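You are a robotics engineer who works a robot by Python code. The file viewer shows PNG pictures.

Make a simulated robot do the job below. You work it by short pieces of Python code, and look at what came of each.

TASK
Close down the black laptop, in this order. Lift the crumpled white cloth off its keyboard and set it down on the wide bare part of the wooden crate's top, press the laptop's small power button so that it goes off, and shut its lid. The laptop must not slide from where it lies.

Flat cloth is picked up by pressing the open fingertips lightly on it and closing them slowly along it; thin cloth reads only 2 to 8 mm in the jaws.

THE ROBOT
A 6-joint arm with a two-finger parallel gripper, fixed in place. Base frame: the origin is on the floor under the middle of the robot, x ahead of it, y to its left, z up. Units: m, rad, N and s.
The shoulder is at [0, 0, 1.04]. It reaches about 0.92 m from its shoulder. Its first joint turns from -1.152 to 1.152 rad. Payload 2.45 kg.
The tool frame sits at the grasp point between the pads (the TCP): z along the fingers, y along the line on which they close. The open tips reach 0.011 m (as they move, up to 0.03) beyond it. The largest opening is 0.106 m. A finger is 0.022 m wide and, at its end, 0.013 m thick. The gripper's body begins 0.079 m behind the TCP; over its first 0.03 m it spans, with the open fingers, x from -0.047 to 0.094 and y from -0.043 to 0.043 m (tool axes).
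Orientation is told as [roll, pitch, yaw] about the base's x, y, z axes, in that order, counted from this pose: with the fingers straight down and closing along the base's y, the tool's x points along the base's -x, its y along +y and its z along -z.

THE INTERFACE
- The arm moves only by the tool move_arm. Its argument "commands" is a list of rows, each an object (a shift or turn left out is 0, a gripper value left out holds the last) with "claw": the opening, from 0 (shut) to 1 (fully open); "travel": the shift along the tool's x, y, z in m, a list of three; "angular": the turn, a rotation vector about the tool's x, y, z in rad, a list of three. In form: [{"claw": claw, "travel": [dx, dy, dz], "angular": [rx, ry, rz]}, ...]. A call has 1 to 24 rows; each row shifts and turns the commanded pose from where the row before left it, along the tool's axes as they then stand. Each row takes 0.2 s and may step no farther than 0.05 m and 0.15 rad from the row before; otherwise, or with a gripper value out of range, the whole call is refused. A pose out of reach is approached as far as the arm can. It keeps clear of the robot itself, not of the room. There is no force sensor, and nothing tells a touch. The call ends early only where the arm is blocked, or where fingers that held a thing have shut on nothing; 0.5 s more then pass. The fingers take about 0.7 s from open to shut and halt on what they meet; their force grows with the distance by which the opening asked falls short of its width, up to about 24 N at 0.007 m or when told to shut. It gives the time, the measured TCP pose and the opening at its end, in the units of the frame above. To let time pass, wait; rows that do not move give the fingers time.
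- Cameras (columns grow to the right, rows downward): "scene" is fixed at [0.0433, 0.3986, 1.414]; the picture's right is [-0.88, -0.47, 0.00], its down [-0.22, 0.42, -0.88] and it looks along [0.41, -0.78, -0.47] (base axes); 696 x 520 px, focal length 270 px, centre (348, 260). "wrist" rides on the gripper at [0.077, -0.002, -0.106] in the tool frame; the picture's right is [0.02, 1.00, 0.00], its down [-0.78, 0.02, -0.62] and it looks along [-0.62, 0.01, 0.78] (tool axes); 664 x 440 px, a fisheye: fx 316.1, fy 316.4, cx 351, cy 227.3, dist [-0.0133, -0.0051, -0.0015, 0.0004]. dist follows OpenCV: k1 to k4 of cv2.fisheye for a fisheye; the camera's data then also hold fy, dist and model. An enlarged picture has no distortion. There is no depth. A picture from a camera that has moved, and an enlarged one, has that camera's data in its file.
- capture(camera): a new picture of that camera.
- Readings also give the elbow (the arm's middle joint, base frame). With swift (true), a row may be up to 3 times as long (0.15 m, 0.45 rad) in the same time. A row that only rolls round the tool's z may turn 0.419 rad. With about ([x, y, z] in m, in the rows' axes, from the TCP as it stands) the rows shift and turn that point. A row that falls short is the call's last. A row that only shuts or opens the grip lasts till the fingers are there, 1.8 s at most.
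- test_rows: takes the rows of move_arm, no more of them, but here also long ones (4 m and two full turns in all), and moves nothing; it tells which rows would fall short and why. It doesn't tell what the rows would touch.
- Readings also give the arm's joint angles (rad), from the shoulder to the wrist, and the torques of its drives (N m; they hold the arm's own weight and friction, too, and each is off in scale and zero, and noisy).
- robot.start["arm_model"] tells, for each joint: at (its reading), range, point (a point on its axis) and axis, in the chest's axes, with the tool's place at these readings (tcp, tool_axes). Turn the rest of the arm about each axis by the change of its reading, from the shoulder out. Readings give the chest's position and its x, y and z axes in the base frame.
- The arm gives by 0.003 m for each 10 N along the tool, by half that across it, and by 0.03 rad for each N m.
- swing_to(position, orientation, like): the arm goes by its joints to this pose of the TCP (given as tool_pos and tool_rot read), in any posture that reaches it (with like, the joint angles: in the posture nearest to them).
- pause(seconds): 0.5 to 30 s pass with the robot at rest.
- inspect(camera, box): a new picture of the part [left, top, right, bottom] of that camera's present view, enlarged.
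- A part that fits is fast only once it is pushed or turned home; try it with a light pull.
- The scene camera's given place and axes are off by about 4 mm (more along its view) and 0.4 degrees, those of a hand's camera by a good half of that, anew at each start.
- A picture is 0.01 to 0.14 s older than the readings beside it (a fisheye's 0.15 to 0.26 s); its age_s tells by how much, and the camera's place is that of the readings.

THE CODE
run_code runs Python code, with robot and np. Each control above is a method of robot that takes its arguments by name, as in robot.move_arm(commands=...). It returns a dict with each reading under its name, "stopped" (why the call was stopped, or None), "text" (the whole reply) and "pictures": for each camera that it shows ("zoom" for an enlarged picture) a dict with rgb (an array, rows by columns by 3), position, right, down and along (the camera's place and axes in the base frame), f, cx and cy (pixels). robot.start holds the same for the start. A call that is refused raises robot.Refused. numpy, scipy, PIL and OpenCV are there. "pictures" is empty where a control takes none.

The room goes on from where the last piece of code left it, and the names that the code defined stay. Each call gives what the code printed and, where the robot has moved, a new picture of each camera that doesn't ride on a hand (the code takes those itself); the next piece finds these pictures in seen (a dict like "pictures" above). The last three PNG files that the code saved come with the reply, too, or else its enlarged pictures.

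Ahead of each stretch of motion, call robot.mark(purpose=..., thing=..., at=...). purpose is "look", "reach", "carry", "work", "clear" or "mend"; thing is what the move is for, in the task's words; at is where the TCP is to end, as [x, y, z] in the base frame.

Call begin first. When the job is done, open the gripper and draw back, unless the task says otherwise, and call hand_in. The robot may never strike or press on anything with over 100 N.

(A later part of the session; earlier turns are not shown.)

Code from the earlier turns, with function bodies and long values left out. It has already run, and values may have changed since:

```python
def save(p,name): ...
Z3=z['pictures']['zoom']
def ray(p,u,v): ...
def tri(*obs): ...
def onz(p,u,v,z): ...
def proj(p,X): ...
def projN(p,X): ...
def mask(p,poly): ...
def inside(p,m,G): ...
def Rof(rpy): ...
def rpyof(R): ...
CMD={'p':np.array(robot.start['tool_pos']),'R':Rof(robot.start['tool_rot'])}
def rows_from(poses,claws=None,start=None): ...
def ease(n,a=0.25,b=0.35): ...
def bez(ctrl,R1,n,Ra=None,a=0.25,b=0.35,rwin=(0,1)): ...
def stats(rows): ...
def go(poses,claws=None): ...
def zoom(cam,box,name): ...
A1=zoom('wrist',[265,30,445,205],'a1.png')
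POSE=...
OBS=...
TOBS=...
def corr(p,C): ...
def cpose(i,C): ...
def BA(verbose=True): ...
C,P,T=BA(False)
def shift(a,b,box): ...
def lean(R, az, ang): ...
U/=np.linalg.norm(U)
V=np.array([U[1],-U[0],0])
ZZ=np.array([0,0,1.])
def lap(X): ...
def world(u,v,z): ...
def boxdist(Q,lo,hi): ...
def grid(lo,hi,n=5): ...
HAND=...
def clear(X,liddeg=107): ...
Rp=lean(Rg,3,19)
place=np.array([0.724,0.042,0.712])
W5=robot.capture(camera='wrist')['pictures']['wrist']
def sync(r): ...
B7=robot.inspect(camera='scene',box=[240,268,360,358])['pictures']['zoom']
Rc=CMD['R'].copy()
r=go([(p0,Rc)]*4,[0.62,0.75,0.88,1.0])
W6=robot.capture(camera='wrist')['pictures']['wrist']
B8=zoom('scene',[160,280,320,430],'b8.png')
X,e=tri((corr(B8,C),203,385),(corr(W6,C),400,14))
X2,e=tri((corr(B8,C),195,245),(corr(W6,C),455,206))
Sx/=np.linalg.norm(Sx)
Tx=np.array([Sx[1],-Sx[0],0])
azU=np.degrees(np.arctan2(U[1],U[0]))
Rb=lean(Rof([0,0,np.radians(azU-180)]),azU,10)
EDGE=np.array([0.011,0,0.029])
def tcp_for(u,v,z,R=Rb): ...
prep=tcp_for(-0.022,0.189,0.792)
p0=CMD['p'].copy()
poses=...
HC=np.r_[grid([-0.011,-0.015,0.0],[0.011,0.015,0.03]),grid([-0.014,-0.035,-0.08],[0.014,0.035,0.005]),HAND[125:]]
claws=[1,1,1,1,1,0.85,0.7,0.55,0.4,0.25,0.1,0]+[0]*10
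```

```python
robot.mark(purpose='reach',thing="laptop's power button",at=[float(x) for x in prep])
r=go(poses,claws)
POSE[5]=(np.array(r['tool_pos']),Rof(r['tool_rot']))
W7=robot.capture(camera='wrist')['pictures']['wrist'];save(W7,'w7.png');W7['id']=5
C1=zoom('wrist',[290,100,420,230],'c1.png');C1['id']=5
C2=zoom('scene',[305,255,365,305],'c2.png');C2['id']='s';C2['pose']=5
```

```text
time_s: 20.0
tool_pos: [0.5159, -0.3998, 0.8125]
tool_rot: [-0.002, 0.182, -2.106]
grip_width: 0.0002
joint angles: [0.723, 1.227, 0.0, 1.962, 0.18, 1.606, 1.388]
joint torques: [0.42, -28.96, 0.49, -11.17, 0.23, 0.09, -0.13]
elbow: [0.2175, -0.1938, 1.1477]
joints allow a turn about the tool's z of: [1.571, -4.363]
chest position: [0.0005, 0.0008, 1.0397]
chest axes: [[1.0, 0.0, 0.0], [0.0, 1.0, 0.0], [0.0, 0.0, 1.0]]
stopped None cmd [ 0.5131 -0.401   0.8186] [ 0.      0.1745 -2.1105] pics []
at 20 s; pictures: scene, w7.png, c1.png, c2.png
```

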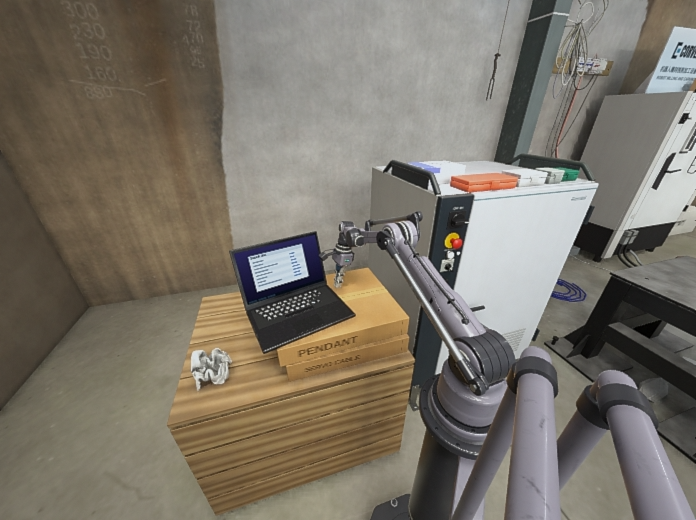

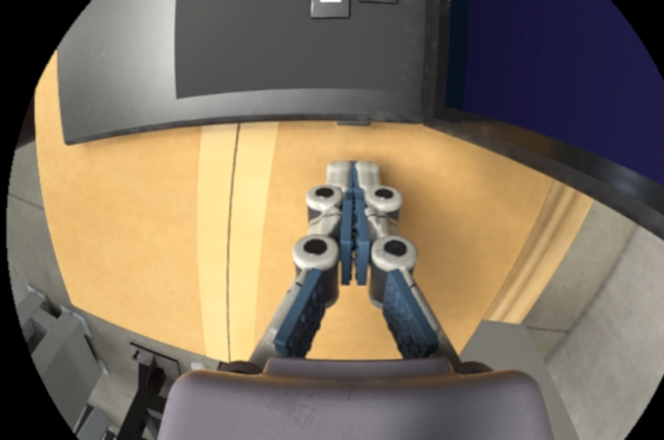

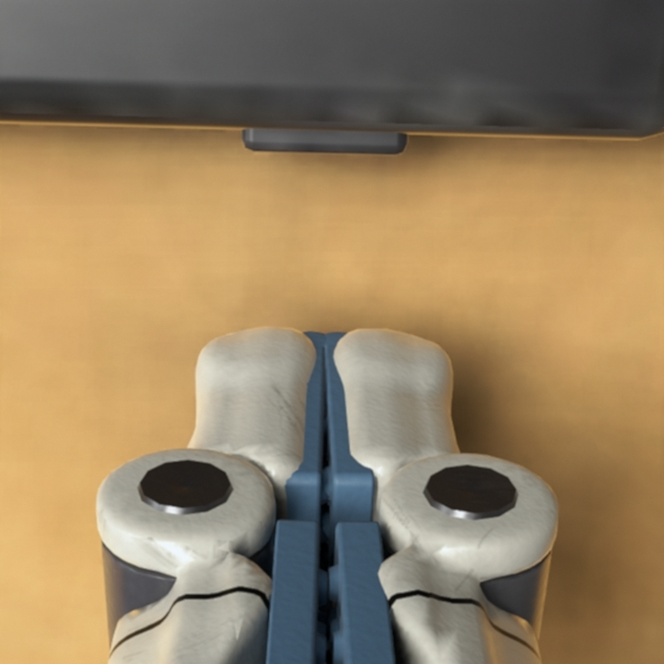

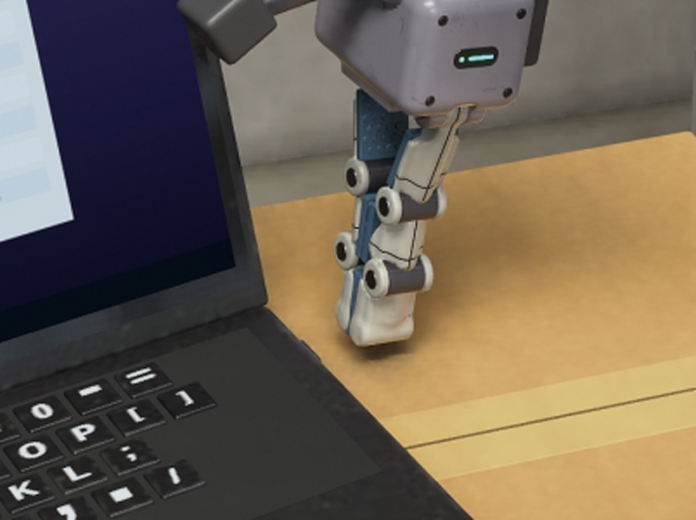

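```python
C3=zoom('wrist',[150,0,480,170],'c3.png');C3['id']=5
C4=zoom('scene',[310,270,360,310],'c4.png');C4['id']='s';C4['pose']=5
C5=zoom('wrist',[315,100,395,180],'c5.png');C5['id']=5
print({k:v for k,v in C5.items() if k!='rgb'})
print(lap(corr(C5,C)['position']))
```

```text
{'position': array([ 0.5424, -0.3505,  0.9313]), 'right': array([ 0.8708, -0.4917,  0.0023]), 'down': array([-0.4356, -0.7691,  0.4677]), 'along': array([-0.2282, -0.4082, -0.8839]), 'f': 2377.9, 'cx': 299.5, 'cy': 1021.9, 'age_s': 0.208, 'id': 5}
[0.0236 0.1862 0.9331]
at 20 s; pictures: c3.png, c4.png, c5.png
```

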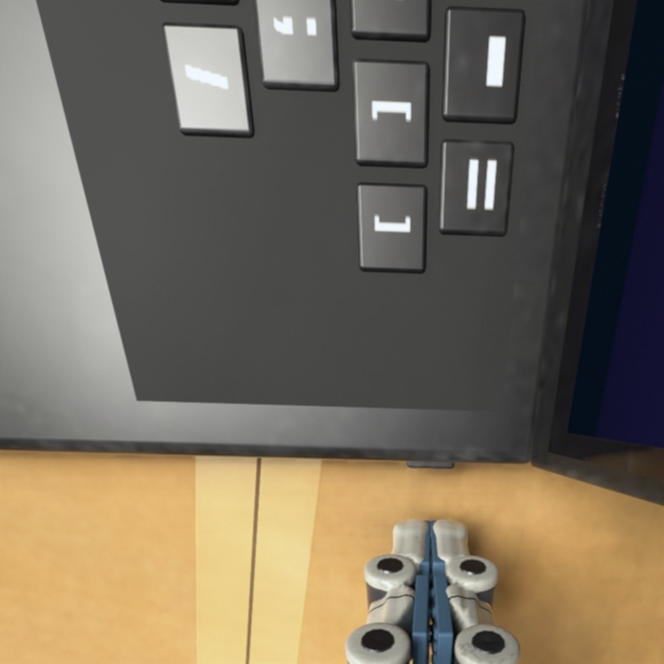

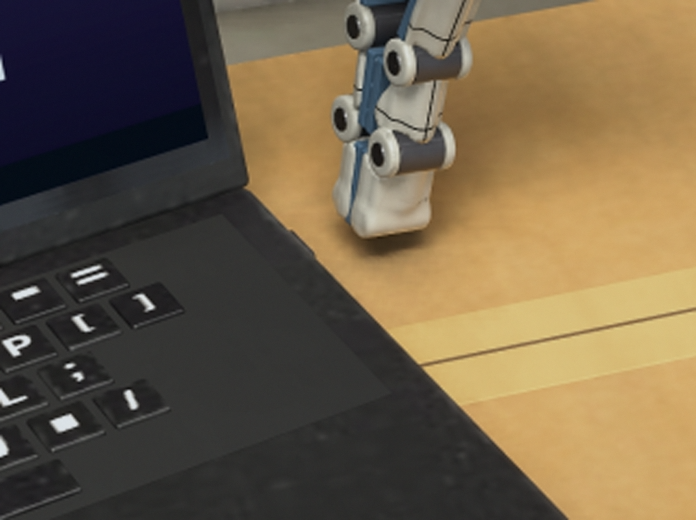

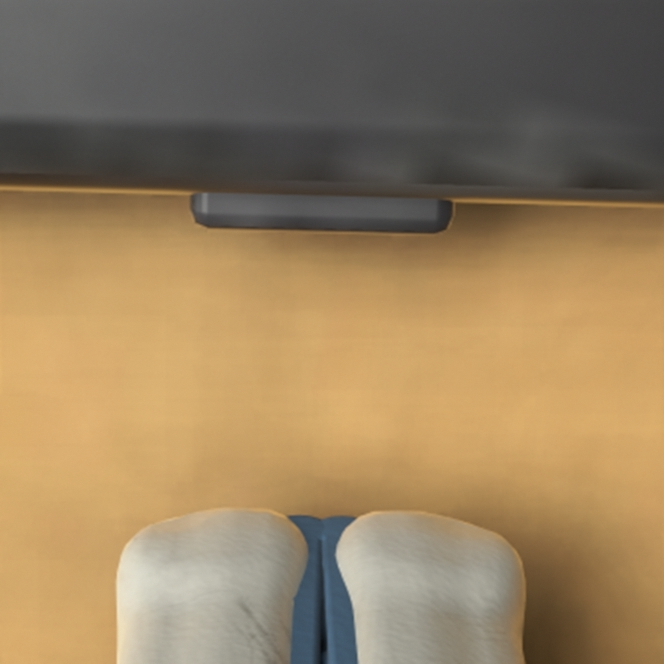

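```python
for k in (2,3,4): POSE.pop(k,None)
OBS['k=']+=[(C3,482,184)];OBS['k]']+=[(C3,392,226)];OBS['d_wfr']+=[(C3,136,400)];OBS['scrBR']+=[(C3,596,436)] if False else []
OBS['btn_b']+=[(C5,446,232)];OBS['btn_f']+=[(C5,197,226)]
OBS['k/']=[(C4,143,398),(C3,207,76),(A1,132,560)]
TOBS['cdj+']=[(C1,471,491),(C4,339,117)];TOBS['cdj-']=[(C1,186,486),(C4,377,152)]
TOBS['cpj+']=[(C3,488,641),(C4,352,26)];TOBS['cpj-']=[(C3,377,639),(C4,393,63)]
C,P,T=BA()
for k in P: print(k,lap(P[k]))
t,R=cpose(5,C);print('tcp',t,lap(t))
c5,c4=corr(C5,C),corr(C4,C)
X,e=tri((c5,322,517),(c4,350,220));print('pad tip',lap(X),e,R.T@(X-t))
for z in (0.783,0.785,0.787): print(z,lap(onz(c5,245,508,z)),lap(onz(c5,322,517,z)),lap(onz(c5,322,230,z)),lap(onz(c5,100,190,z)),lap(onz(c5,600,203,z)))
# carton height from the tape's centre line
for z in (0.768,0.771,0.774):
    print(z,lap(onz(corr(C3,C),259,460,z)),lap(onz(corr(C3,C),247,660,z)),lap(onz(c4,421,365,z)),lap(onz(c4,695,309,z)))
```

```text
k1 [ 0.69   -0.1252  0.7924] [ 2.2 -2.2] [-0.2 -0. ] [ 1.2 -0.3]
k= [ 0.5756 -0.3196  0.7925] [ 1.3 -0.8] [ 0.2 -1.1] [-0.8 -0.6] [ 0.6 -0.3]
kZ [ 0.6247 -0.1142  0.7924] [ 1.4 -1.9] [0.7 0.6] [ 0.2 -0.2]
k] [ 0.5523 -0.3156  0.7926] [-0.7  0.5] [-0.2 -1.9] [ 1.9 -0.2] [0.2 0.2]
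k4 [ 0.6593 -0.178   0.7925] [-0.1 -1.3] [-0.8 -0.8] [ 0.5 -0.3]
docbr [ 0.6113 -0.3331  0.8446] [-0.  -0.1] [ 0.1 -0.8] [0.2 0.5]
d_wbr [ 0.5585 -0.3678  0.7911] [-0.3  0.4] [-0.3 -1. ] [0.4 0.2]
d_wfr [ 0.4661 -0.3113  0.7911] [1.6 2. ] [0.5 0.5] [-1.1  0.5] [ 0.3 -0.4]
d_wfl [ 0.6184 -0.0585  0.791 ] [ 1.1 -1.9] [ 0.6 -0.2]
d_tp [ 0.4406 -0.1805  0.7911] [0.3 0.6] [-0.3  0.2] [0.2 1.5]
c_nr [ 0.206  -0.3579  0.7734] [-0.6  0.7] [-0.7  1. ] [-0.5 -0.2]
c_nl [ 0.5172 -0.0282  0.7743] [0.9 3.2] [0.2 0.3]
c_fr [ 0.4778 -0.6159  0.7738] [-0.8 -0.3] [-0.1 -0.4]
r_nr [ 0.1592 -0.3236  0.6222] [ 0.7 -2.4] [0.2 0.6] [-0.1 -0.4]
r_nl [0.7221 0.2349 0.6232] [-0.5  0.8] [-0.4  0.1]
r_s1 [0.8358 0.1224 0.6228] [-0.5  0.1] [-0.4 -0.1]
r_s2 [0.949  0.0066 0.6224] [ 1.4 -0.1] [1.2 0.2]
tip [ 0.519  -0.114   0.7931] [0.3 0.8] [0.3 0.9] [-0.3  0. ]
TL [ 0.7892 -0.1426  0.9987] [0.6 0.6] [0.3 1.8] [-0.1 -0.1]
TR [ 0.621  -0.4193  1.0034] [-0.7 -1. ] [-0.  -0.6]
scrBR [ 0.5694 -0.3789  0.8098] [0.3 0.2] [ 0.6 -1.8] [0.3 1. ]
btn_b [ 0.538  -0.3757  0.7867] [-0.5  0.7] [-0.6 -0.2] [1.3 0.6] [-0.4  0.2]
btn_f [ 0.5252 -0.3681  0.7864] [-1.8  0.6] [-0.8  6.9] [-0.4 -1.5] [-0.   0.2]
k/ [ 0.53   -0.2733  0.7925] [-12.2   1.8] [-0.3  0.3] [0.1 0.7]
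dj+ [ 0.0112  0.0657 -0.0208] [-1.1 -0.5] [-1.3 -0.4] [ 0.6 -0.3]
dj- [ 0.0112 -0.0645 -0.0205] [-1.3  0.3] [-1.  -1.3] [-0.5  1.8]
pj+ [ 0.0114  0.0666 -0.0526] [-0.9  0.1] [-1.1  0.2] [-0.  -0.5]
pj- [ 0.0111 -0.0652 -0.0524] [-0.9 -0.2] [-1.7 -1.4] [0.3 0.9]
cdj+ [ 0.0121  0.0112 -0.0044] [ 1.  -0.2] [ 1.3 -0. ]
cdj- [ 0.0122 -0.0122 -0.0044] [0.9 0.1] [ 0.3 -0.1]
cpj+ [ 0.0118  0.0124 -0.0355] [ 2.  -0.3] [0.7 0.2]
cpj- [ 0.0118 -0.013  -0.0354] [1.7 0.1] [ 0.5 -0.3]
{'s': array([ 0.0081, -0.0033, -0.0076,  0.0044,  0.0001, -0.0054]), 'w': array([ 0.0015, -0.0008, -0.0026, -0.001 , -0.0003,  0.0035]), 0: array([ 0.0001, -0.    ,  0.0001,  0.0006,  0.0004, -0.0017]), 1: array([-0.0003,  0.0007,  0.0001,  0.0002, -0.0005,  0.0039]), 5: array([ 0.0001, -0.0005, -0.0001, -0.0003, -0.    , -0.0001])} 44.311882117439275
k1 [0.2896 0.1991 0.7924]
k= [0.064  0.2007 0.7925]
kZ [0.2654 0.1374 0.7924]
k] [0.0555 0.1787 0.7926]
k4 [0.2285 0.1998 0.7925]
docbr [0.0708 0.2383 0.8446]
d_wbr [0.0139 0.2109 0.7911]
d_wfr [0.0148 0.1026 0.7911]
d_wfl [0.31   0.1033 0.791 ]
d_tp [0.114  0.0135 0.7911]
c_nr [-0.1588 -0.0966  0.7734]
c_nl [0.284  0.001  0.7743]
c_fr [-0.2404  0.2692  0.7738]
r_nr [-0.1534 -0.1543  0.6222]
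r_nl [0.615  0.0415 0.6232]
r_s1 [0.577  0.1968 0.6228]
r_s2 [0.5357 0.3534 0.6224]
tip [0.2113 0.0465 0.7931]
TL [0.3256 0.2931 0.9987]
TR [0.0018 0.2909 1.0034]
scrBR [0.01   0.226  0.8098]
btn_b [-0.0034  0.1973  0.7867]
btn_f [-0.0035  0.1825  0.7864]
k/ [0.0803 0.1378 0.7925]
tcp [ 0.516  -0.4003  0.8124] [-0.0358  0.1911  0.8124]
pad tip [-0.0205  0.1903  0.7887] [0.0002, 0.0002] [ 0.0108 -0.0006  0.0261]
0.783 [-0.0214  0.1855  0.783 ] [-0.0219  0.1905  0.783 ] [-0.0041  0.19    0.783 ] [-0.002   0.1765  0.783 ] [-0.0021  0.2069  0.783 ]
0.785 [-0.0209  0.1855  0.785 ] [-0.0213  0.1905  0.785 ] [-0.0038  0.19    0.785 ] [-0.0017  0.1767  0.785 ] [-0.0018  0.2066  0.785 ]
0.787 [-0.0203  0.1856  0.787 ] [-0.0208  0.1904  0.787 ] [-0.0034  0.19    0.787 ] [-0.0014  0.1768  0.787 ] [-0.0015  0.2064  0.787 ]
0.768 [-0.0051  0.1277  0.768 ] [-0.093   0.1084  0.768 ] [-0.0155  0.1376  0.768 ] [-0.1027  0.1183  0.768 ]
0.771 [-0.0046  0.1288  0.771 ] [-0.0909  0.1098  0.771 ] [-0.0135  0.1341  0.771 ] [-0.1003  0.1148  0.771 ]
0.774 [-0.0041  0.1299  0.774 ] [-0.0889  0.1112  0.774 ] [-0.0115  0.1305  0.774 ] [-0.0979  0.1114  0.774 ]
at 20 s; pictures: none, as the robot has not moved
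```

```python
CMD['p'],CMD['R']=cpose(5,C)
p0=CMD['p'].copy();Rc=CMD['R'].copy()
p1=p0+0.016*U-0.0060*ZZ-0.0003*V
robot.mark(purpose='reach',thing="laptop's power button",at=[float(x) for x in p1])
r=go(bez([p0,p0+0.004*U-0.006*ZZ,p1],Rc,4,a=0.1,b=0.7))
def look(i,tag):
    POSE_ALL[i]=(np.array(r['tool_pos']),Rof(r['tool_rot']))
    a=zoom('wrist',[315,120,395,200],tag+'w.png');a['id']=i
    b=zoom('scene',[310,270,360,310],tag+'s.png');b['id']='s';b['pose']=i
    print('lap tcp',lap(r['tool_pos']),'cmd',lap(CMD['p']),'laptop shift px',shift(C4,b,(10,250,200,430)))
    return a,b
POSE_ALL={}
D1,D2=look(6,'d')
```

```text
time_s: 21.0
tool_pos: [0.523, -0.3876, 0.8072]
tool_rot: [-0.002, 0.182, -2.106]
grip_width: 0.0002
joint angles: [0.7, 1.223, 0.0, 1.986, 0.18, 1.602, 1.408]
joint torques: [0.63, -28.86, 0.17, -10.64, 0.22, 0.09, -0.11]
elbow: [0.2225, -0.1874, 1.1467]
joints allow a turn about the tool's z of: [1.571, -4.363]
chest position: [0.0005, 0.0008, 1.0397]
chest axes: [[1.0, 0.0, 0.0], [0.0, 1.0, 0.0], [0.0, 0.0, 1.0]]
stopped None cmd [ 0.5239 -0.3864  0.8064] [-0.0018  0.1817 -2.1061] pics []
lap tcp [-0.0213  0.1906  0.8072] cmd [-0.0198  0.1908  0.8064] laptop shift px (-0.05, 0.02, 0.999)
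at 21 s; pictures: scene, dw.png, ds.png
```

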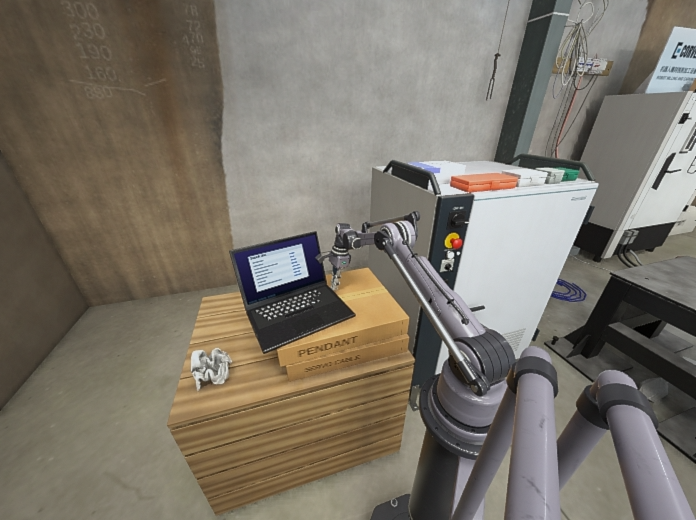

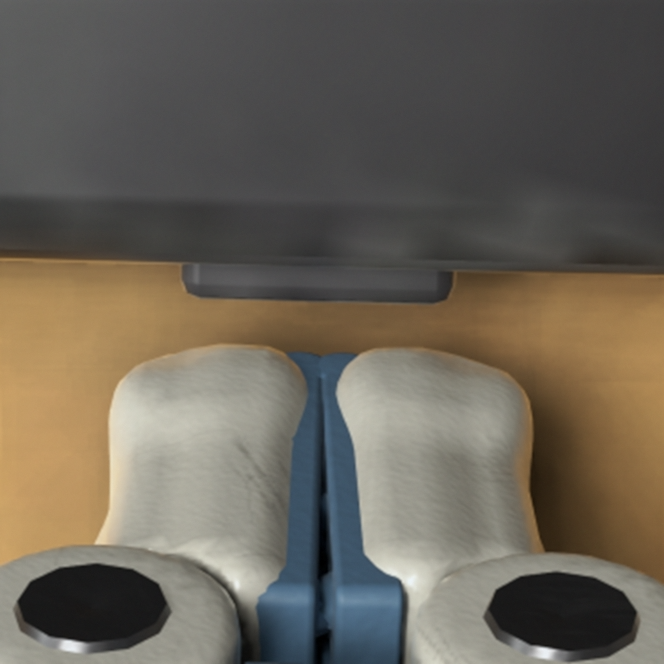

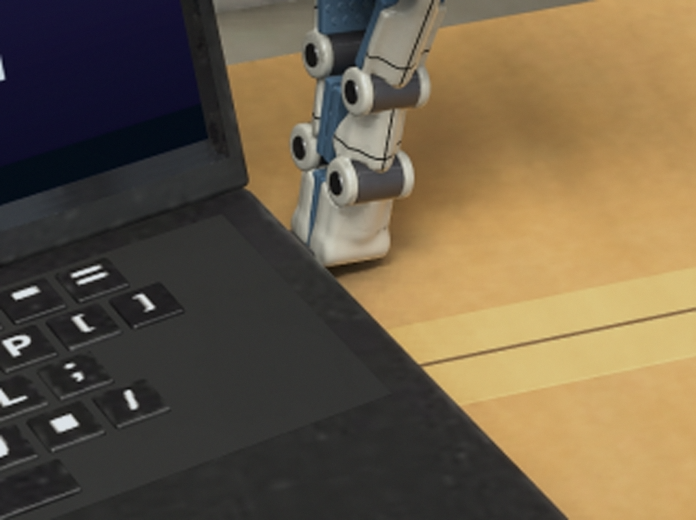

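```python
p0=CMD['p'].copy();p1=p0+0.0043*U-0.0005*ZZ
robot.mark(purpose='work',thing="laptop's power button",at=[float(x) for x in p1])
r=go([(p0+(p1-p0)*f,Rc) for f in (0.45,0.8,1.0)])
E1,E2=look(7,'e')
```

```text
time_s: 21.7
tool_pos: [0.5248, -0.3849, 0.8075]
tool_rot: [-0.003, 0.18, -2.109]
grip_width: 0.0002
joint angles: [0.695, 1.22, 0.0, 1.99, 0.178, 1.6, 1.415]
joint torques: [-3.39, -29.45, 0.07, -10.57, 0.99, 0.08, -0.06]
elbow: [0.2261, -0.1861, 1.1444]
joints allow a turn about the tool's z of: [1.571, -4.363]
chest position: [0.0005, 0.0008, 1.0397]
chest axes: [[1.0, 0.0, 0.0], [0.0, 1.0, 0.0], [0.0, 0.0, 1.0]]
stopped None cmd [ 0.5261 -0.3827  0.8059] [-0.0018  0.1817 -2.1061] pics []
lap tcp [-0.0181  0.1908  0.8075] cmd [-0.0155  0.1908  0.8059] laptop shift px (-0.13, 0.04, 0.999)
at 22 s; pictures: scene, ew.png, es.png
```

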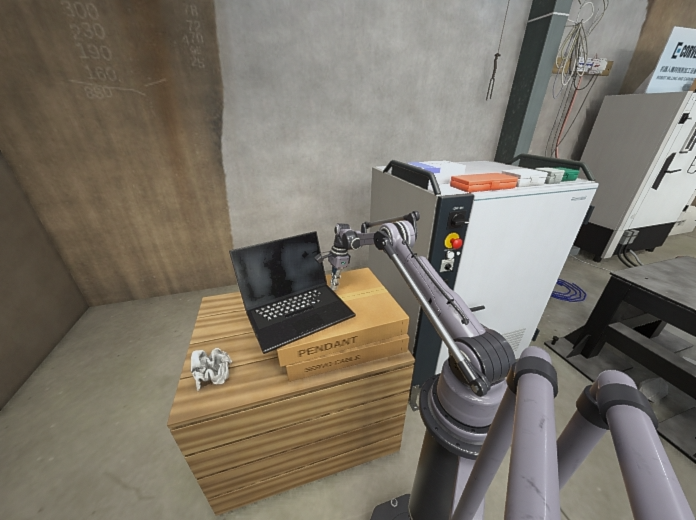

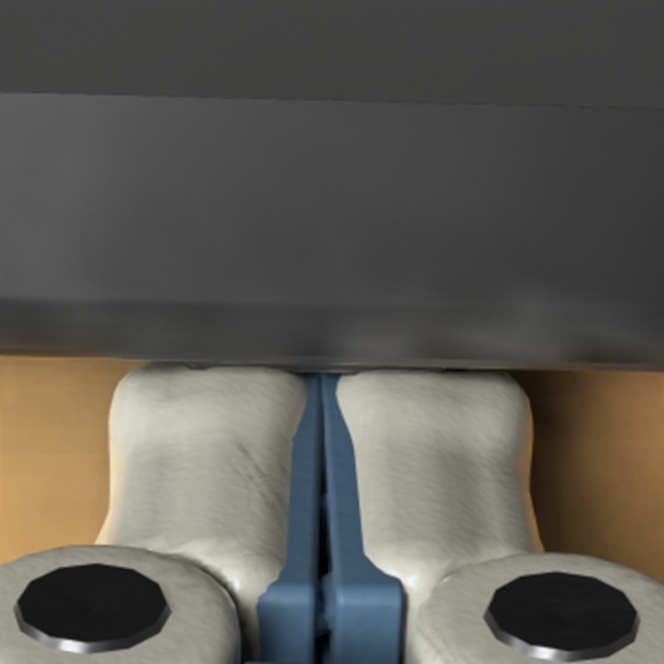

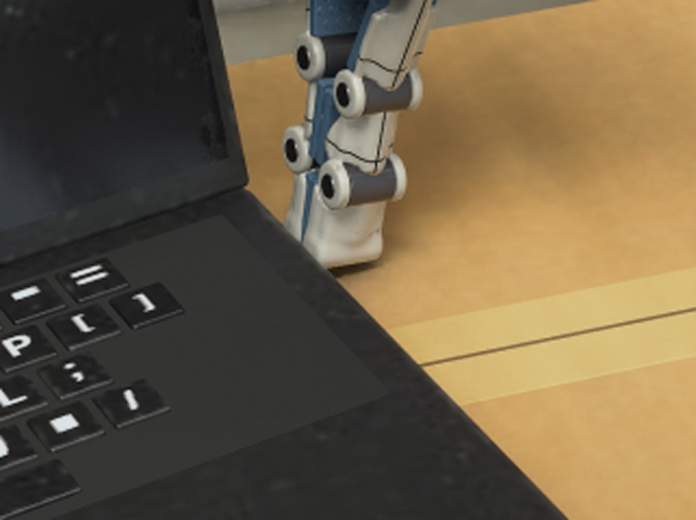

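```python
HV,HZ,LL,TH=0.2205,0.7915,0.2215,0.006
def clear(X,liddeg=109):
    Q=lap(X);d1=boxdist(Q,[-0.001,0,0.774],[0.326,0.222,0.792]).min()
    a=np.radians(liddeg);dv=Q[:,1]-HV;dz=Q[:,2]-HZ
    Lq=np.stack([Q[:,0],-dv*np.cos(a)+dz*np.sin(a),dv*np.sin(a)+dz*np.cos(a)],-1)
    return round(float(d1),3),round(float(boxdist(Lq,[-0.001,0,0],[0.326,LL,TH]).min()),3)
FING=np.r_[grid([-0.011,-0.013,0.005],[0.011,0.013,0.027],7),grid([-0.013,-0.024,-0.045],[0.013,0.024,0.005],7),grid([-0.013,-0.04,-0.08],[0.013,0.04,-0.045],5)]
BODY=np.r_[grid([-0.047,-0.045,-0.27],[0.047,0.045,-0.079],9),grid([0.04,-0.02,-0.15],[0.11,0.02,-0.09])]
azV=azU-90;UC=0.125
def lidpose(al,phi=None,th=TH):
    if phi is None: phi=np.interp(al,[0,40,75,109,120],[0,0,10,30,30])
    R=lean(Rof([0,0,np.radians(azV)]),azV,phi);a=np.radians(al)
    d=np.array([-np.cos(a),np.sin(a)]);n=np.array([np.sin(a),np.cos(a)])
    if al>90-phi: zc=np.interp(al,[78,109],[0.009,0.005]);rad=LL
    else: zc=0.026;rad=LL-0.017
    c=np.array([HV,HZ])+rad*d+th*n
    return world(UC,*c)-R@np.array([0.0113,0,zc]),R
pe,Re=lidpose(112.5);print(lap(pe))
p0=CMD['p'].copy()
first=[(p0-0.005*U,Rc)]
poses=first+bez([first[0][0],world(-0.075,0.19,0.825),world(-0.085,0.21,0.98),world(-0.03,0.33,1.075),world(0.085,0.345,1.02),pe],Re,19,a=0.2,b=0.3,rwin=(0.08,0.8))
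for p,R in poses: print(lap(p),clear(p+FING@R.T),clear(p+BODY@R.T))
print(stats(rows_from(poses)),robot.test_rows(commands=rows_from(poses))['text'])
arc=[lidpose(a) for a in np.linspace(109,0,20)]
for a,(p,R) in zip(np.linspace(109,0,20),arc): print(round(a),lap(p),clear(p+FING@R.T,a),clear(p+BODY@R.T,a))
print(robot.test_rows(commands=rows_from([poses[9],poses[-1]]+arc))['text'])
```

```text
[0.125  0.3181 1.0038]
[-0.0205  0.1908  0.8059] (0.004, 0.011) (0.096, 0.018)
[-0.0255  0.1908  0.8082] (0.009, 0.015) (0.099, 0.019)
[-0.0349  0.1914  0.8158] (0.018, 0.023) (0.109, 0.021)
[-0.0453  0.1939  0.8313] (0.032, 0.034) (0.125, 0.027)
[-0.0538  0.1996  0.8548] (0.053, 0.04) (0.147, 0.037)
[-0.0579  0.2081  0.8809] (0.075, 0.043) (0.169, 0.046)
[-0.0581  0.2186  0.9065] (0.098, 0.042) (0.191, 0.051)
[-0.0549  0.2307  0.9312] (0.12, 0.037) (0.211, 0.05)
[-0.0485  0.2443  0.9544] (0.141, 0.03) (0.23, 0.052)
[-0.0386  0.2591  0.9757] (0.161, 0.019) (0.243, 0.063)
[-0.0252  0.2746  0.9942] (0.18, 0.004) (0.252, 0.077)
[-0.0078  0.2903  1.0091] (0.198, 0.0) (0.258, 0.086)
[0.0133 0.3049 1.0193] (0.214, 0.001) (0.26, 0.089)
[0.0377 0.317  1.0239] (0.225, 0.016) (0.258, 0.087)
[0.0633 0.3248 1.0228] (0.228, 0.022) (0.254, 0.082)
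[0.0849 0.3274 1.0183] (0.226, 0.022) (0.249, 0.077)
[0.1019 0.3264 1.013 ] (0.221, 0.018) (0.244, 0.073)
[0.114  0.3235 1.0083] (0.215, 0.014) (0.239, 0.07)
[0.1215 0.3202 1.0052] (0.211, 0.009) (0.236, 0.069)
[0.125  0.3181 1.0038] (0.209, 0.007) (0.235, 0.069)
(20, np.float64(0.0277), np.float64(0.16)) every row is in reach
109 [0.125  0.3056 1.009 ] (0.207, 0.0) (0.24, 0.08)
103 [0.125  0.2847 1.0159] (0.205, 0.0) (0.255, 0.081)
98 [0.125  0.2633 1.0207] (0.204, 0.0) (0.268, 0.083)
92 [0.125  0.2416 1.0233] (0.203, 0.001) (0.279, 0.084)
86 [0.125  0.2198 1.0237] (0.203, 0.0) (0.287, 0.086)
80 [0.125  0.1982 1.0219] (0.201, 0.0) (0.293, 0.088)
75 [0.125  0.1786 1.0178] (0.197, 0.0) (0.296, 0.088)
69 [0.125  0.1597 1.0117] (0.191, 0.0) (0.291, 0.088)
63 [0.125  0.1416 1.0037] (0.184, 0.0) (0.285, 0.089)
57 [0.125  0.1243 0.9938] (0.174, 0.0) (0.276, 0.09)
52 [0.125  0.108  0.9822] (0.163, 0.0) (0.266, 0.091)
46 [0.125  0.093  0.9688] (0.15, 0.0) (0.254, 0.092)
40 [0.125  0.0794 0.954 ] (0.135, 0.0) (0.241, 0.094)
34 [0.125  0.0665 0.938 ] (0.119, 0.0) (0.225, 0.095)
29 [0.125  0.0553 0.9209] (0.102, 0.0) (0.208, 0.097)
23 [0.125  0.0458 0.9028] (0.084, 0.0) (0.19, 0.098)
17 [0.125  0.0382 0.8837] (0.065, 0.0) (0.171, 0.1)
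11 [0.125  0.0326 0.8641] (0.045, 0.0) (0.151, 0.102)
6 [0.125  0.0289 0.8439] (0.025, 0.0) (0.131, 0.103)
0 [0.125  0.0273 0.8235] (0.004, 0.0) (0.11, 0.105)
every row is in reach
at 22 s; pictures: scene
```

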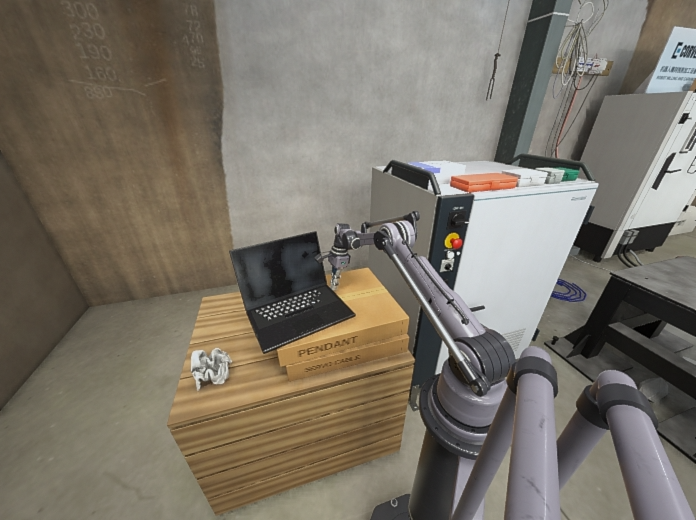

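```python
pe,Re=lidpose(113)
poses=first+bez([first[0][0],world(-0.07,0.19,0.825),world(-0.07,0.19,1.04),world(-0.04,0.29,1.12),world(0.085,0.355,1.06),pe],Re,17,a=0.2,b=0.3,rwin=(0.02,0.95))
for p,R in poses: print(lap(p),clear(p+FING@R.T),clear(p+BODY@R.T))
print(stats(rows_from(poses)),robot.test_rows(commands=rows_from(poses))['text'])
```

```text
[-0.0205  0.1908  0.8059] (0.004, 0.011) (0.096, 0.018)
[-0.0267  0.1907  0.8097] (0.01, 0.016) (0.101, 0.02)
[-0.0365  0.1909  0.8231] (0.021, 0.026) (0.115, 0.027)
[-0.0454  0.1925  0.8475] (0.042, 0.036) (0.138, 0.04)
[-0.0514  0.1968  0.8812] (0.073, 0.045) (0.169, 0.053)
[-0.0533  0.2034  0.915 ] (0.104, 0.05) (0.2, 0.063)
[-0.0518  0.2126  0.9483] (0.135, 0.052) (0.229, 0.068)
[-0.0467  0.2247  0.9802] (0.165, 0.049) (0.257, 0.081)
[-0.0373  0.2399  1.0097] (0.192, 0.04) (0.282, 0.1)
[-0.0225  0.2584  1.0348] (0.216, 0.024) (0.3, 0.12)
[-0.0016  0.2794  1.0522] (0.235, 0.025) (0.31, 0.13)
[0.025  0.3001 1.059 ] (0.248, 0.028) (0.309, 0.128)
[0.0546 0.3169 1.0543] (0.25, 0.03) (0.298, 0.116)
[0.0812 0.326  1.0421] (0.244, 0.032) (0.279, 0.1)
[0.1012 0.3281 1.0281] (0.234, 0.027) (0.261, 0.085)
[0.1144 0.3258 1.0158] (0.223, 0.02) (0.247, 0.075)
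[0.1219 0.3222 1.0072] (0.213, 0.012) (0.238, 0.07)
[0.125  0.3199 1.003 ] (0.209, 0.009) (0.234, 0.067)
(18, np.float64(0.0345), np.float64(0.139)) would fall short: row 11, 12, 13 (row 11: the arm is stretched; short by 0.022 m and 0.087 rad; another posture of the arm reaches the last pose)
at 22 s; pictures: scene
```

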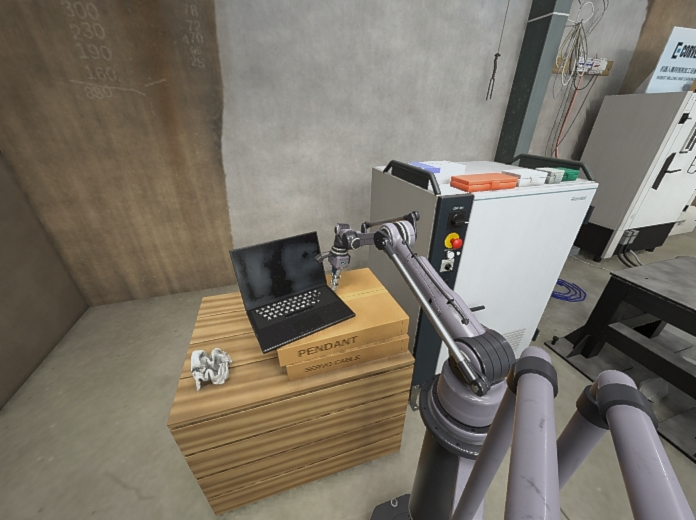

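```python
def stretch(p,R):
    w=p-0.226*R[:,2];return round(float(np.hypot(np.hypot(w[0],w[1])-0.099,w[2]-1.04)),3)
pp=bez([first[0][0],world(-0.07,0.19,0.825),world(-0.07,0.19,1.04),world(-0.04,0.285,1.115),world(0.085,0.35,1.055),pe],Re,17,a=0.2,b=0.3)
s=ease(17,0.2,0.3);poses=list(first)
for (p,_),x in zip(pp,s):
    f=np.clip((x-0.02)/0.93,0,1)
    poses.append((p,lean(lean(Rof([0,0,np.radians(azU-180+90*f)]),azU,10.4*(1-f)),azV,np.interp(x,[0.03,0.62,0.78,1],[0,30,33,30]))))
for p,R in poses: print(lap(p),clear(p+FING@R.T),clear(p+BODY@R.T),stretch(p,R))
print(stats(rows_from(poses)),robot.test_rows(commands=rows_from(poses))['text'])
print([stretch(*a) for a in arc])
```

```text
[-0.0205  0.1908  0.8059] (0.004, 0.011) (0.096, 0.018) 0.558
[-0.0266  0.1907  0.8096] (0.01, 0.016) (0.101, 0.02) 0.558
[-0.0364  0.1909  0.8228] (0.02, 0.026) (0.115, 0.028) 0.555
[-0.0453  0.1924  0.8468] (0.041, 0.036) (0.137, 0.045) 0.548
[-0.0513  0.1963  0.8801] (0.072, 0.045) (0.165, 0.063) 0.54
[-0.0533  0.2026  0.9135] (0.102, 0.05) (0.193, 0.076) 0.536
[-0.0519  0.2113  0.9464] (0.132, 0.051) (0.219, 0.083) 0.535
[-0.0468  0.2229  0.9781] (0.161, 0.048) (0.244, 0.095) 0.537
[-0.0375  0.2377  1.0073] (0.187, 0.039) (0.265, 0.111) 0.543
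[-0.0227  0.2557  1.032 ] (0.212, 0.023) (0.277, 0.125) 0.55
[-0.0017  0.2762  1.0491] (0.232, 0.023) (0.283, 0.129) 0.561
[0.0246 0.2966 1.0556] (0.245, 0.024) (0.283, 0.122) 0.575
[0.0538 0.3133 1.0514] (0.248, 0.028) (0.275, 0.109) 0.585
[0.0802 0.3231 1.04  ] (0.242, 0.03) (0.266, 0.096) 0.595
[0.1002 0.3262 1.027 ] (0.232, 0.025) (0.255, 0.084) 0.598
[0.1138 0.3249 1.0153] (0.222, 0.019) (0.245, 0.075) 0.597
[0.1217 0.322  1.0071] (0.213, 0.012) (0.238, 0.07) 0.594
[0.125  0.3199 1.003 ] (0.209, 0.009) (0.234, 0.067) 0.592
(18, np.float64(0.0341), np.float64(0.156)) every row is in reach
[0.58, 0.575, 0.57, 0.564, 0.557, 0.549, 0.542, 0.529, 0.515, 0.502, 0.489, 0.477, 0.465, 0.449, 0.434, 0.42, 0.409, 0.401, 0.395, 0.393]
at 22 s; pictures: scene
```

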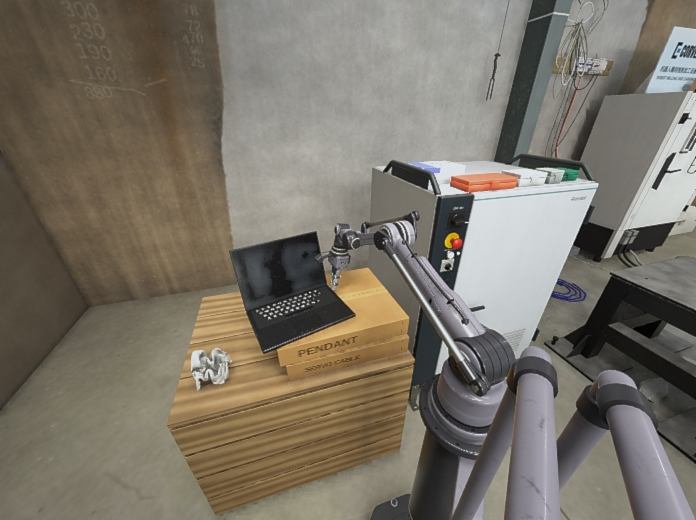

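```python
UC=0.11
def phif(al): return np.interp(al,[0,35,75,109,113],[0,0,10,31,33])
pe,Re=lidpose(113,phif(113))
N=19
pp=bez([first[0][0],world(-0.07,0.19,0.825),world(-0.07,0.19,1.04),world(-0.04,0.285,1.115),world(0.075,0.35,1.055),pe],Re,N,a=0.2,b=0.3)
s=ease(N,0.2,0.3);poses=list(first)
for (p,_),x in zip(pp,s):
    f=np.clip((x-0.02)/0.93,0,1)
    poses.append((p,lean(lean(Rof([0,0,np.radians(azU-180+90*f)]),azU,10.4*(1-f)),azV,np.interp(x,[0.03,0.62,0.8,1],[0,29,35,33]))))
cl=[clear(p+FING@R.T)[1] for p,R in poses];st=stats(rows_from(poses));tx=robot.test_rows(commands=rows_from(poses))['text']
print(cl,max(stretch(*a) for a in poses),st,tx)
assert min(cl[2:-3])>0.018 and st[2]<0.149 and tx.startswith('every')
robot.mark(purpose='reach',thing="laptop's lid",at=[float(x) for x in pe])
r=go(poses)
POSE_ALL[8]=(np.array(r['tool_pos']),Rof(r['tool_rot']))
W8=robot.capture(camera='wrist')['pictures']['wrist'];save(W8,'w8.png');W8['id']=8
F1=zoom('wrist',[290,110,420,240],'f1.png');F1['id']=8
F2=zoom('scene',[215,200,365,360],'f2.png');F2['id']='s'
print(lap(r['tool_pos']),lap(CMD['p']))
```

```text
[0.011, 0.015, 0.023, 0.032, 0.041, 0.048, 0.051, 0.052, 0.049, 0.041, 0.028, 0.023, 0.022, 0.027, 0.031, 0.029, 0.023, 0.017, 0.011, 0.008] 0.586 (20, np.float64(0.0298), np.float64(0.138)) every row is in reach
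time_s: 26.2
tool_pos: [0.6994, -0.3423, 1.0053]
tool_rot: [0.002, -0.574, -0.544]
grip_width: 0.0002
joint angles: [0.438, 1.035, 0.0, 1.587, -0.066, 1.0, 0.126]
joint torques: [1.1, -30.09, 0.11, -12.48, -0.01, -0.76, -0.21]
elbow: [0.2441, -0.1126, 1.1988]
joints allow a turn about the tool's z of: [2.793, -3.142]
chest position: [0.0005, 0.0008, 1.0397]
chest axes: [[1.0, 0.0, 0.0], [0.0, 1.0, 0.0], [0.0, 0.0, 1.0]]
stopped None cmd [ 0.7009 -0.3411  1.0034] [-0.     -0.576  -0.5398] pics []
[0.1082 0.3186 1.0053] [0.11   0.3193 1.0034]
at 26 s; pictures: scene, w8.png, f1.png, f2.png
```

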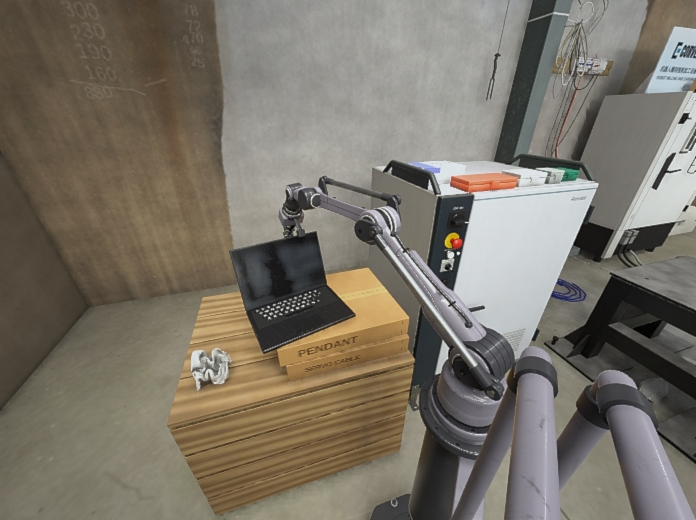

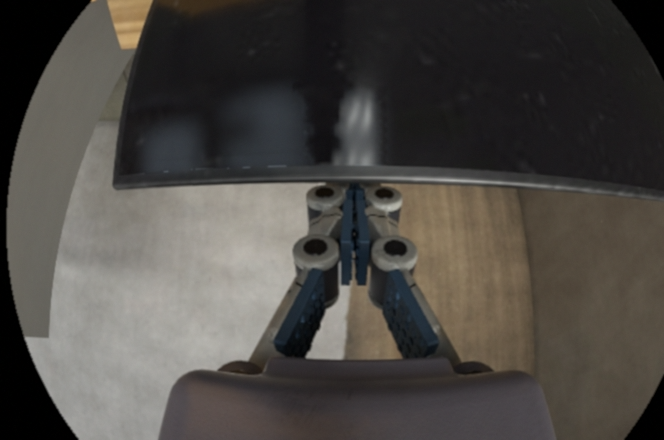

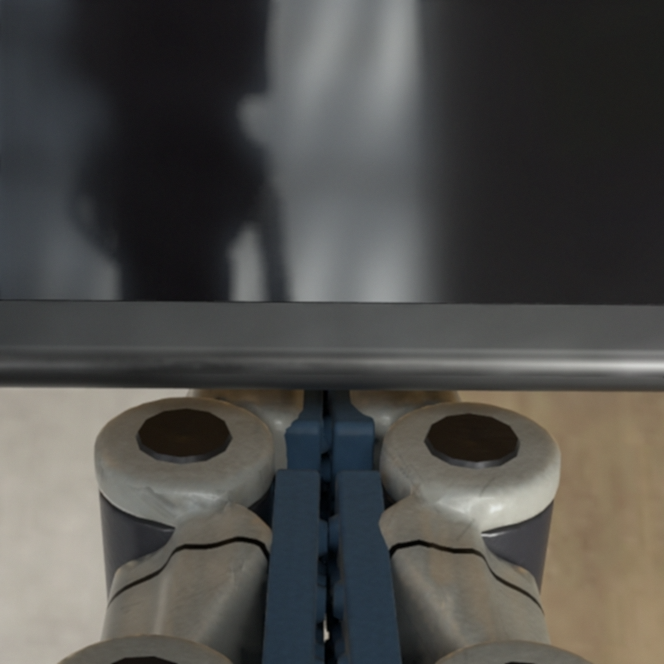

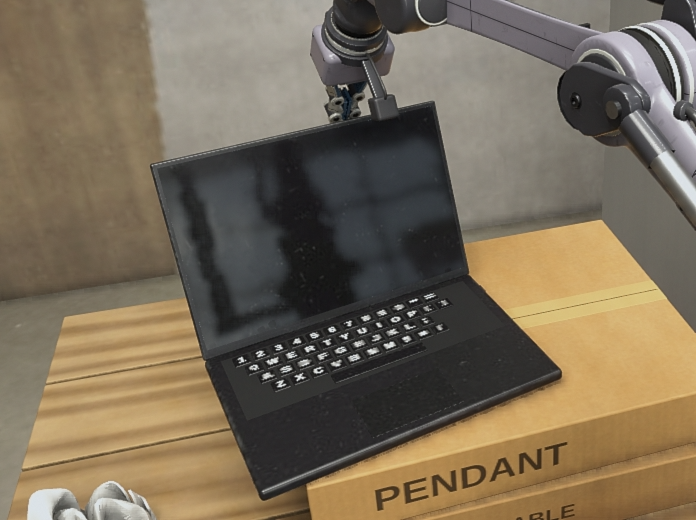

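```python
POSE[8]=POSE_ALL[8]
def lidpt(u,al,rad,th):
    a=np.radians(al);return world(u,HV-rad*np.cos(a)+th*np.sin(a),HZ+rad*np.sin(a)+th*np.cos(a))
print([projN(corr(F1,C),lidpt(0.108,109,LL,t)) for t in (0,0.006)],[projN(corr(F2,C),lidpt(u,109,LL,t)) for u in (0,0.325) for t in (0,0.006)])
print(lap(tri((corr(W8,C),113,188),(corr(F2,C),434,101))[0]))
robot.mark(purpose='work',thing="laptop's lid",at=[float(x) for x in lidpose(0,0)[0]])
r=go([lidpose(a,phif(a)) for a in (111.5,109.8,108.2,106.8)])
F3=zoom('scene',[215,200,365,360],'f3.png');F3['id']='s'
print('base',[shift(F2,F3,b) for b in [(230,340,330,400),(240,460,300,505),(520,350,570,390)]],'lid',[shift(F2,F3,b) for b in [(140,150,175,185),(415,90,450,125)]])
F4=zoom('wrist',[290,110,420,240],'f4.png')
```

```text
[array([304.0967, 355.797 ]), array([303.7   , 367.8716])] [array([434.7189, 101.4767]), array([432.7975, 101.4541]), array([152.2468, 163.7759]), array([151.6114, 163.3976])]
[-0.0015  0.2981  0.9997]
time_s: 27.2
tool_pos: [0.6815, -0.3314, 1.0129]
tool_rot: [0.001, -0.518, -0.543]
grip_width: 0.0002
joint angles: [0.436, 0.979, 0.0, 1.587, -0.059, 1.054, 0.122]
joint torques: [0.55, -28.63, -0.17, -11.97, -0.25, -0.13, -0.1]
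elbow: [0.2372, -0.1104, 1.2144]
joints allow a turn about the tool's z of: [2.793, -3.142]
chest position: [0.0005, 0.0008, 1.0397]
chest axes: [[1.0, 0.0, 0.0], [0.0, 1.0, 0.0], [0.0, 0.0, 1.0]]
stopped None cmd [ 0.6822 -0.3299  1.012 ] [ 0.     -0.5173 -0.5398] pics []
base [(0.13, 0.12, 0.971), (0.09, 0.19, 0.995), (-0.04, 0.16, 0.998)] lid [(0.78, 0.86, 0.88), (2.73, 0.09, 0.984)]
at 27 s; pictures: scene, f3.png, f4.png
```

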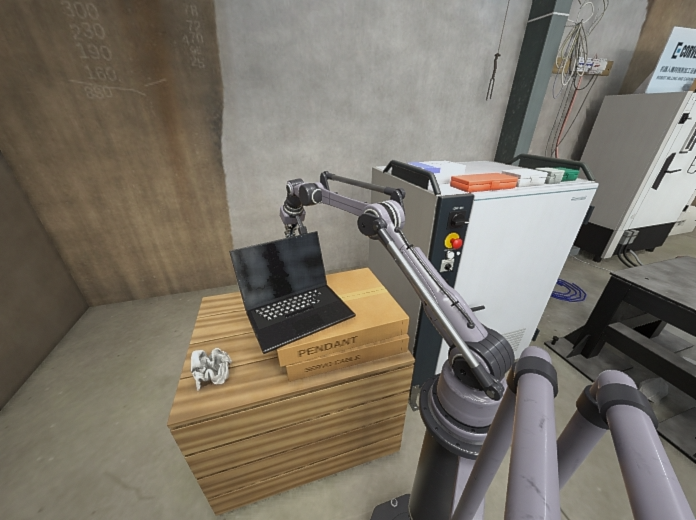

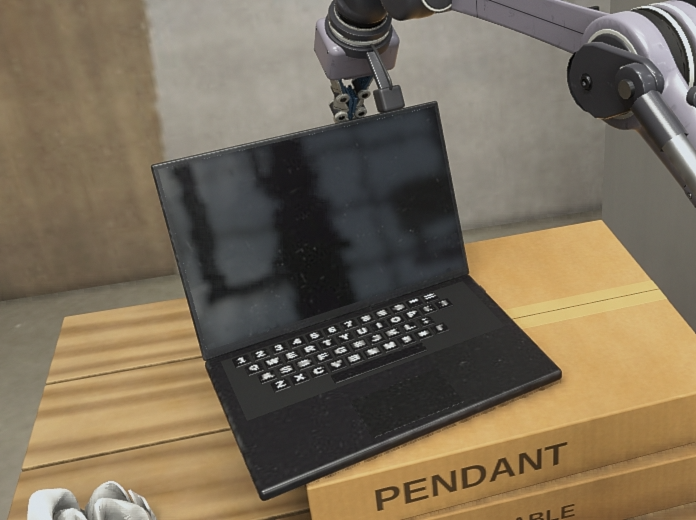

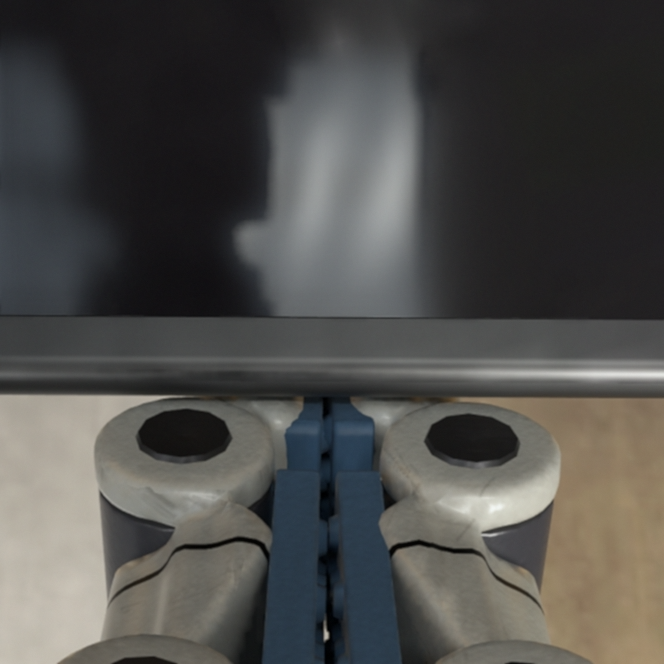

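```python
als=106.8-(106.8-1.6)*ease(22,0.15,0.3)
poses=[lidpose(a,phif(a)) for a in als]
print(stats(rows_from(poses)),robot.test_rows(commands=rows_from(poses))['text'])
r=go(poses)
POSE_ALL[9]=(np.array(r['tool_pos']),Rof(r['tool_rot']))
print(lap(r['tool_pos']),lap(CMD['p']))
G1=zoom('scene',[240,268,360,358],'g1.png');G1['id']='s'
G2=zoom('scene',[305,290,365,335],'g2.png');G2['id']='s'
W9=robot.capture(camera='wrist')['pictures']['wrist'];save(W9,'w9.png');W9['id']=9
```

```text
(22, np.float64(0.0229), np.float64(0.065)) every row is in reach
time_s: 32.1
tool_pos: [0.4512, -0.1926, 0.8312]
tool_rot: [0.0, -0.003, -0.543]
grip_width: 0.0002
joint angles: [0.401, 0.71, 0.0, 2.438, 0.0, 1.569, 0.141]
joint torques: [0.63, -20.4, -0.02, -7.96, -0.02, 0.1, -0.15]
elbow: [0.1869, -0.0788, 1.2774]
joints allow a turn about the tool's z of: [2.793, -3.142]
chest position: [0.0005, 0.0008, 1.0397]
chest axes: [[1.0, 0.0, 0.0], [0.0, 1.0, 0.0], [0.0, 0.0, 1.0]]
stopped None cmd [ 0.4506 -0.1911  0.8292] [ 0.      0.     -0.5398] pics []
[0.109  0.0288 0.8312] [0.11   0.0275 0.8292]
at 32 s; pictures: scene, g1.png, g2.png, w9.png
```

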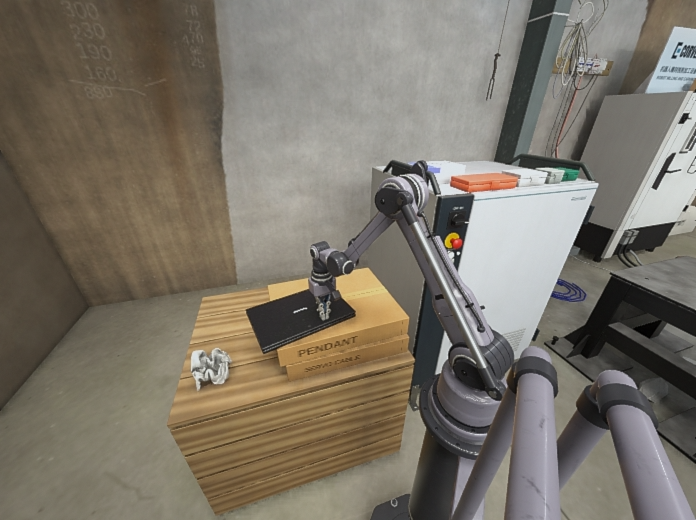

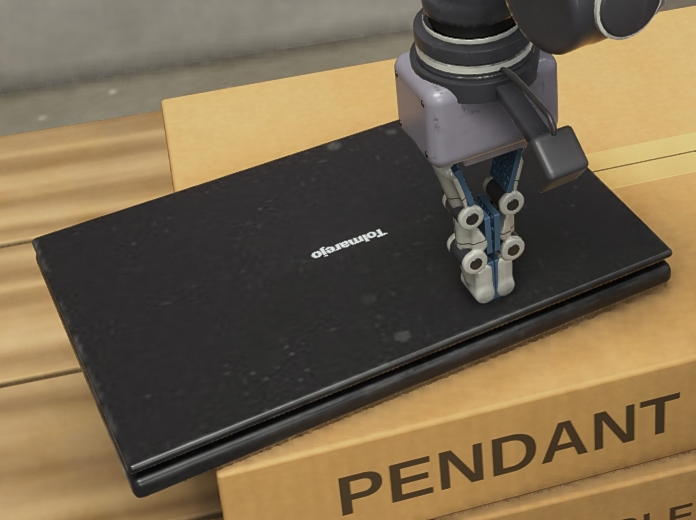

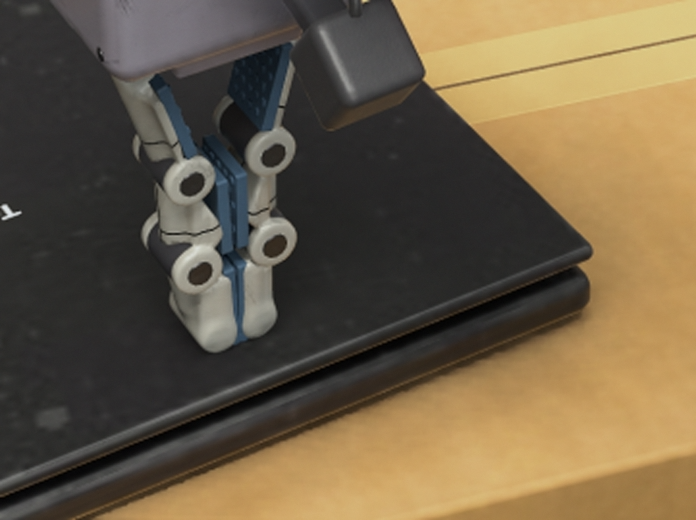

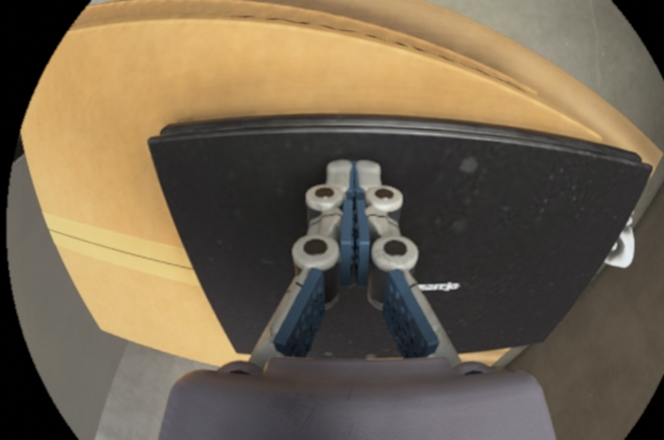

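```python
c=corr(G2,C);print(projN(c,world(0,0.003,0.791)),projN(c,world(0,0.003,0.801)))
p0=CMD['p'].copy();Rc=CMD['R'].copy()
r=go([(p0-ZZ*d,Rc) for d in (0.0035,0.006,0.0075)])
print(lap(r['tool_pos']),lap(CMD['p']))
G3=zoom('scene',[240,268,360,358],'g3.png')
G4=zoom('scene',[305,290,365,335],'g4.png')
G5=zoom('wrist',[130,90,270,200],'g5.png')
```

```text
[588.9268 275.0601] [589.3219 249.0677]
time_s: 32.9
tool_pos: [0.4503, -0.1916, 0.826]
tool_rot: [-0.001, -0.002, -0.543]
grip_width: 0.0002
joint angles: [0.401, 0.723, 0.0, 2.45, -0.002, 1.571, 0.141]
joint torques: [0.46, -18.43, 0.39, -7.11, 0.01, 0.04, -0.15]
elbow: [0.1881, -0.082, 1.2739]
joints allow a turn about the tool's z of: [2.793, -3.142]
chest position: [0.0004, 0.0008, 1.0397]
chest axes: [[1.0, 0.0, 0.0001], [0.0, 1.0, 0.0], [-0.0001, 0.0, 1.0]]
stopped None cmd [ 0.4506 -0.1911  0.8217] [ 0.      0.     -0.5398] pics []
[0.1094 0.0275 0.826 ] [0.11   0.0275 0.8217]
at 33 s; pictures: scene, g3.png, g4.png, g5.png
```

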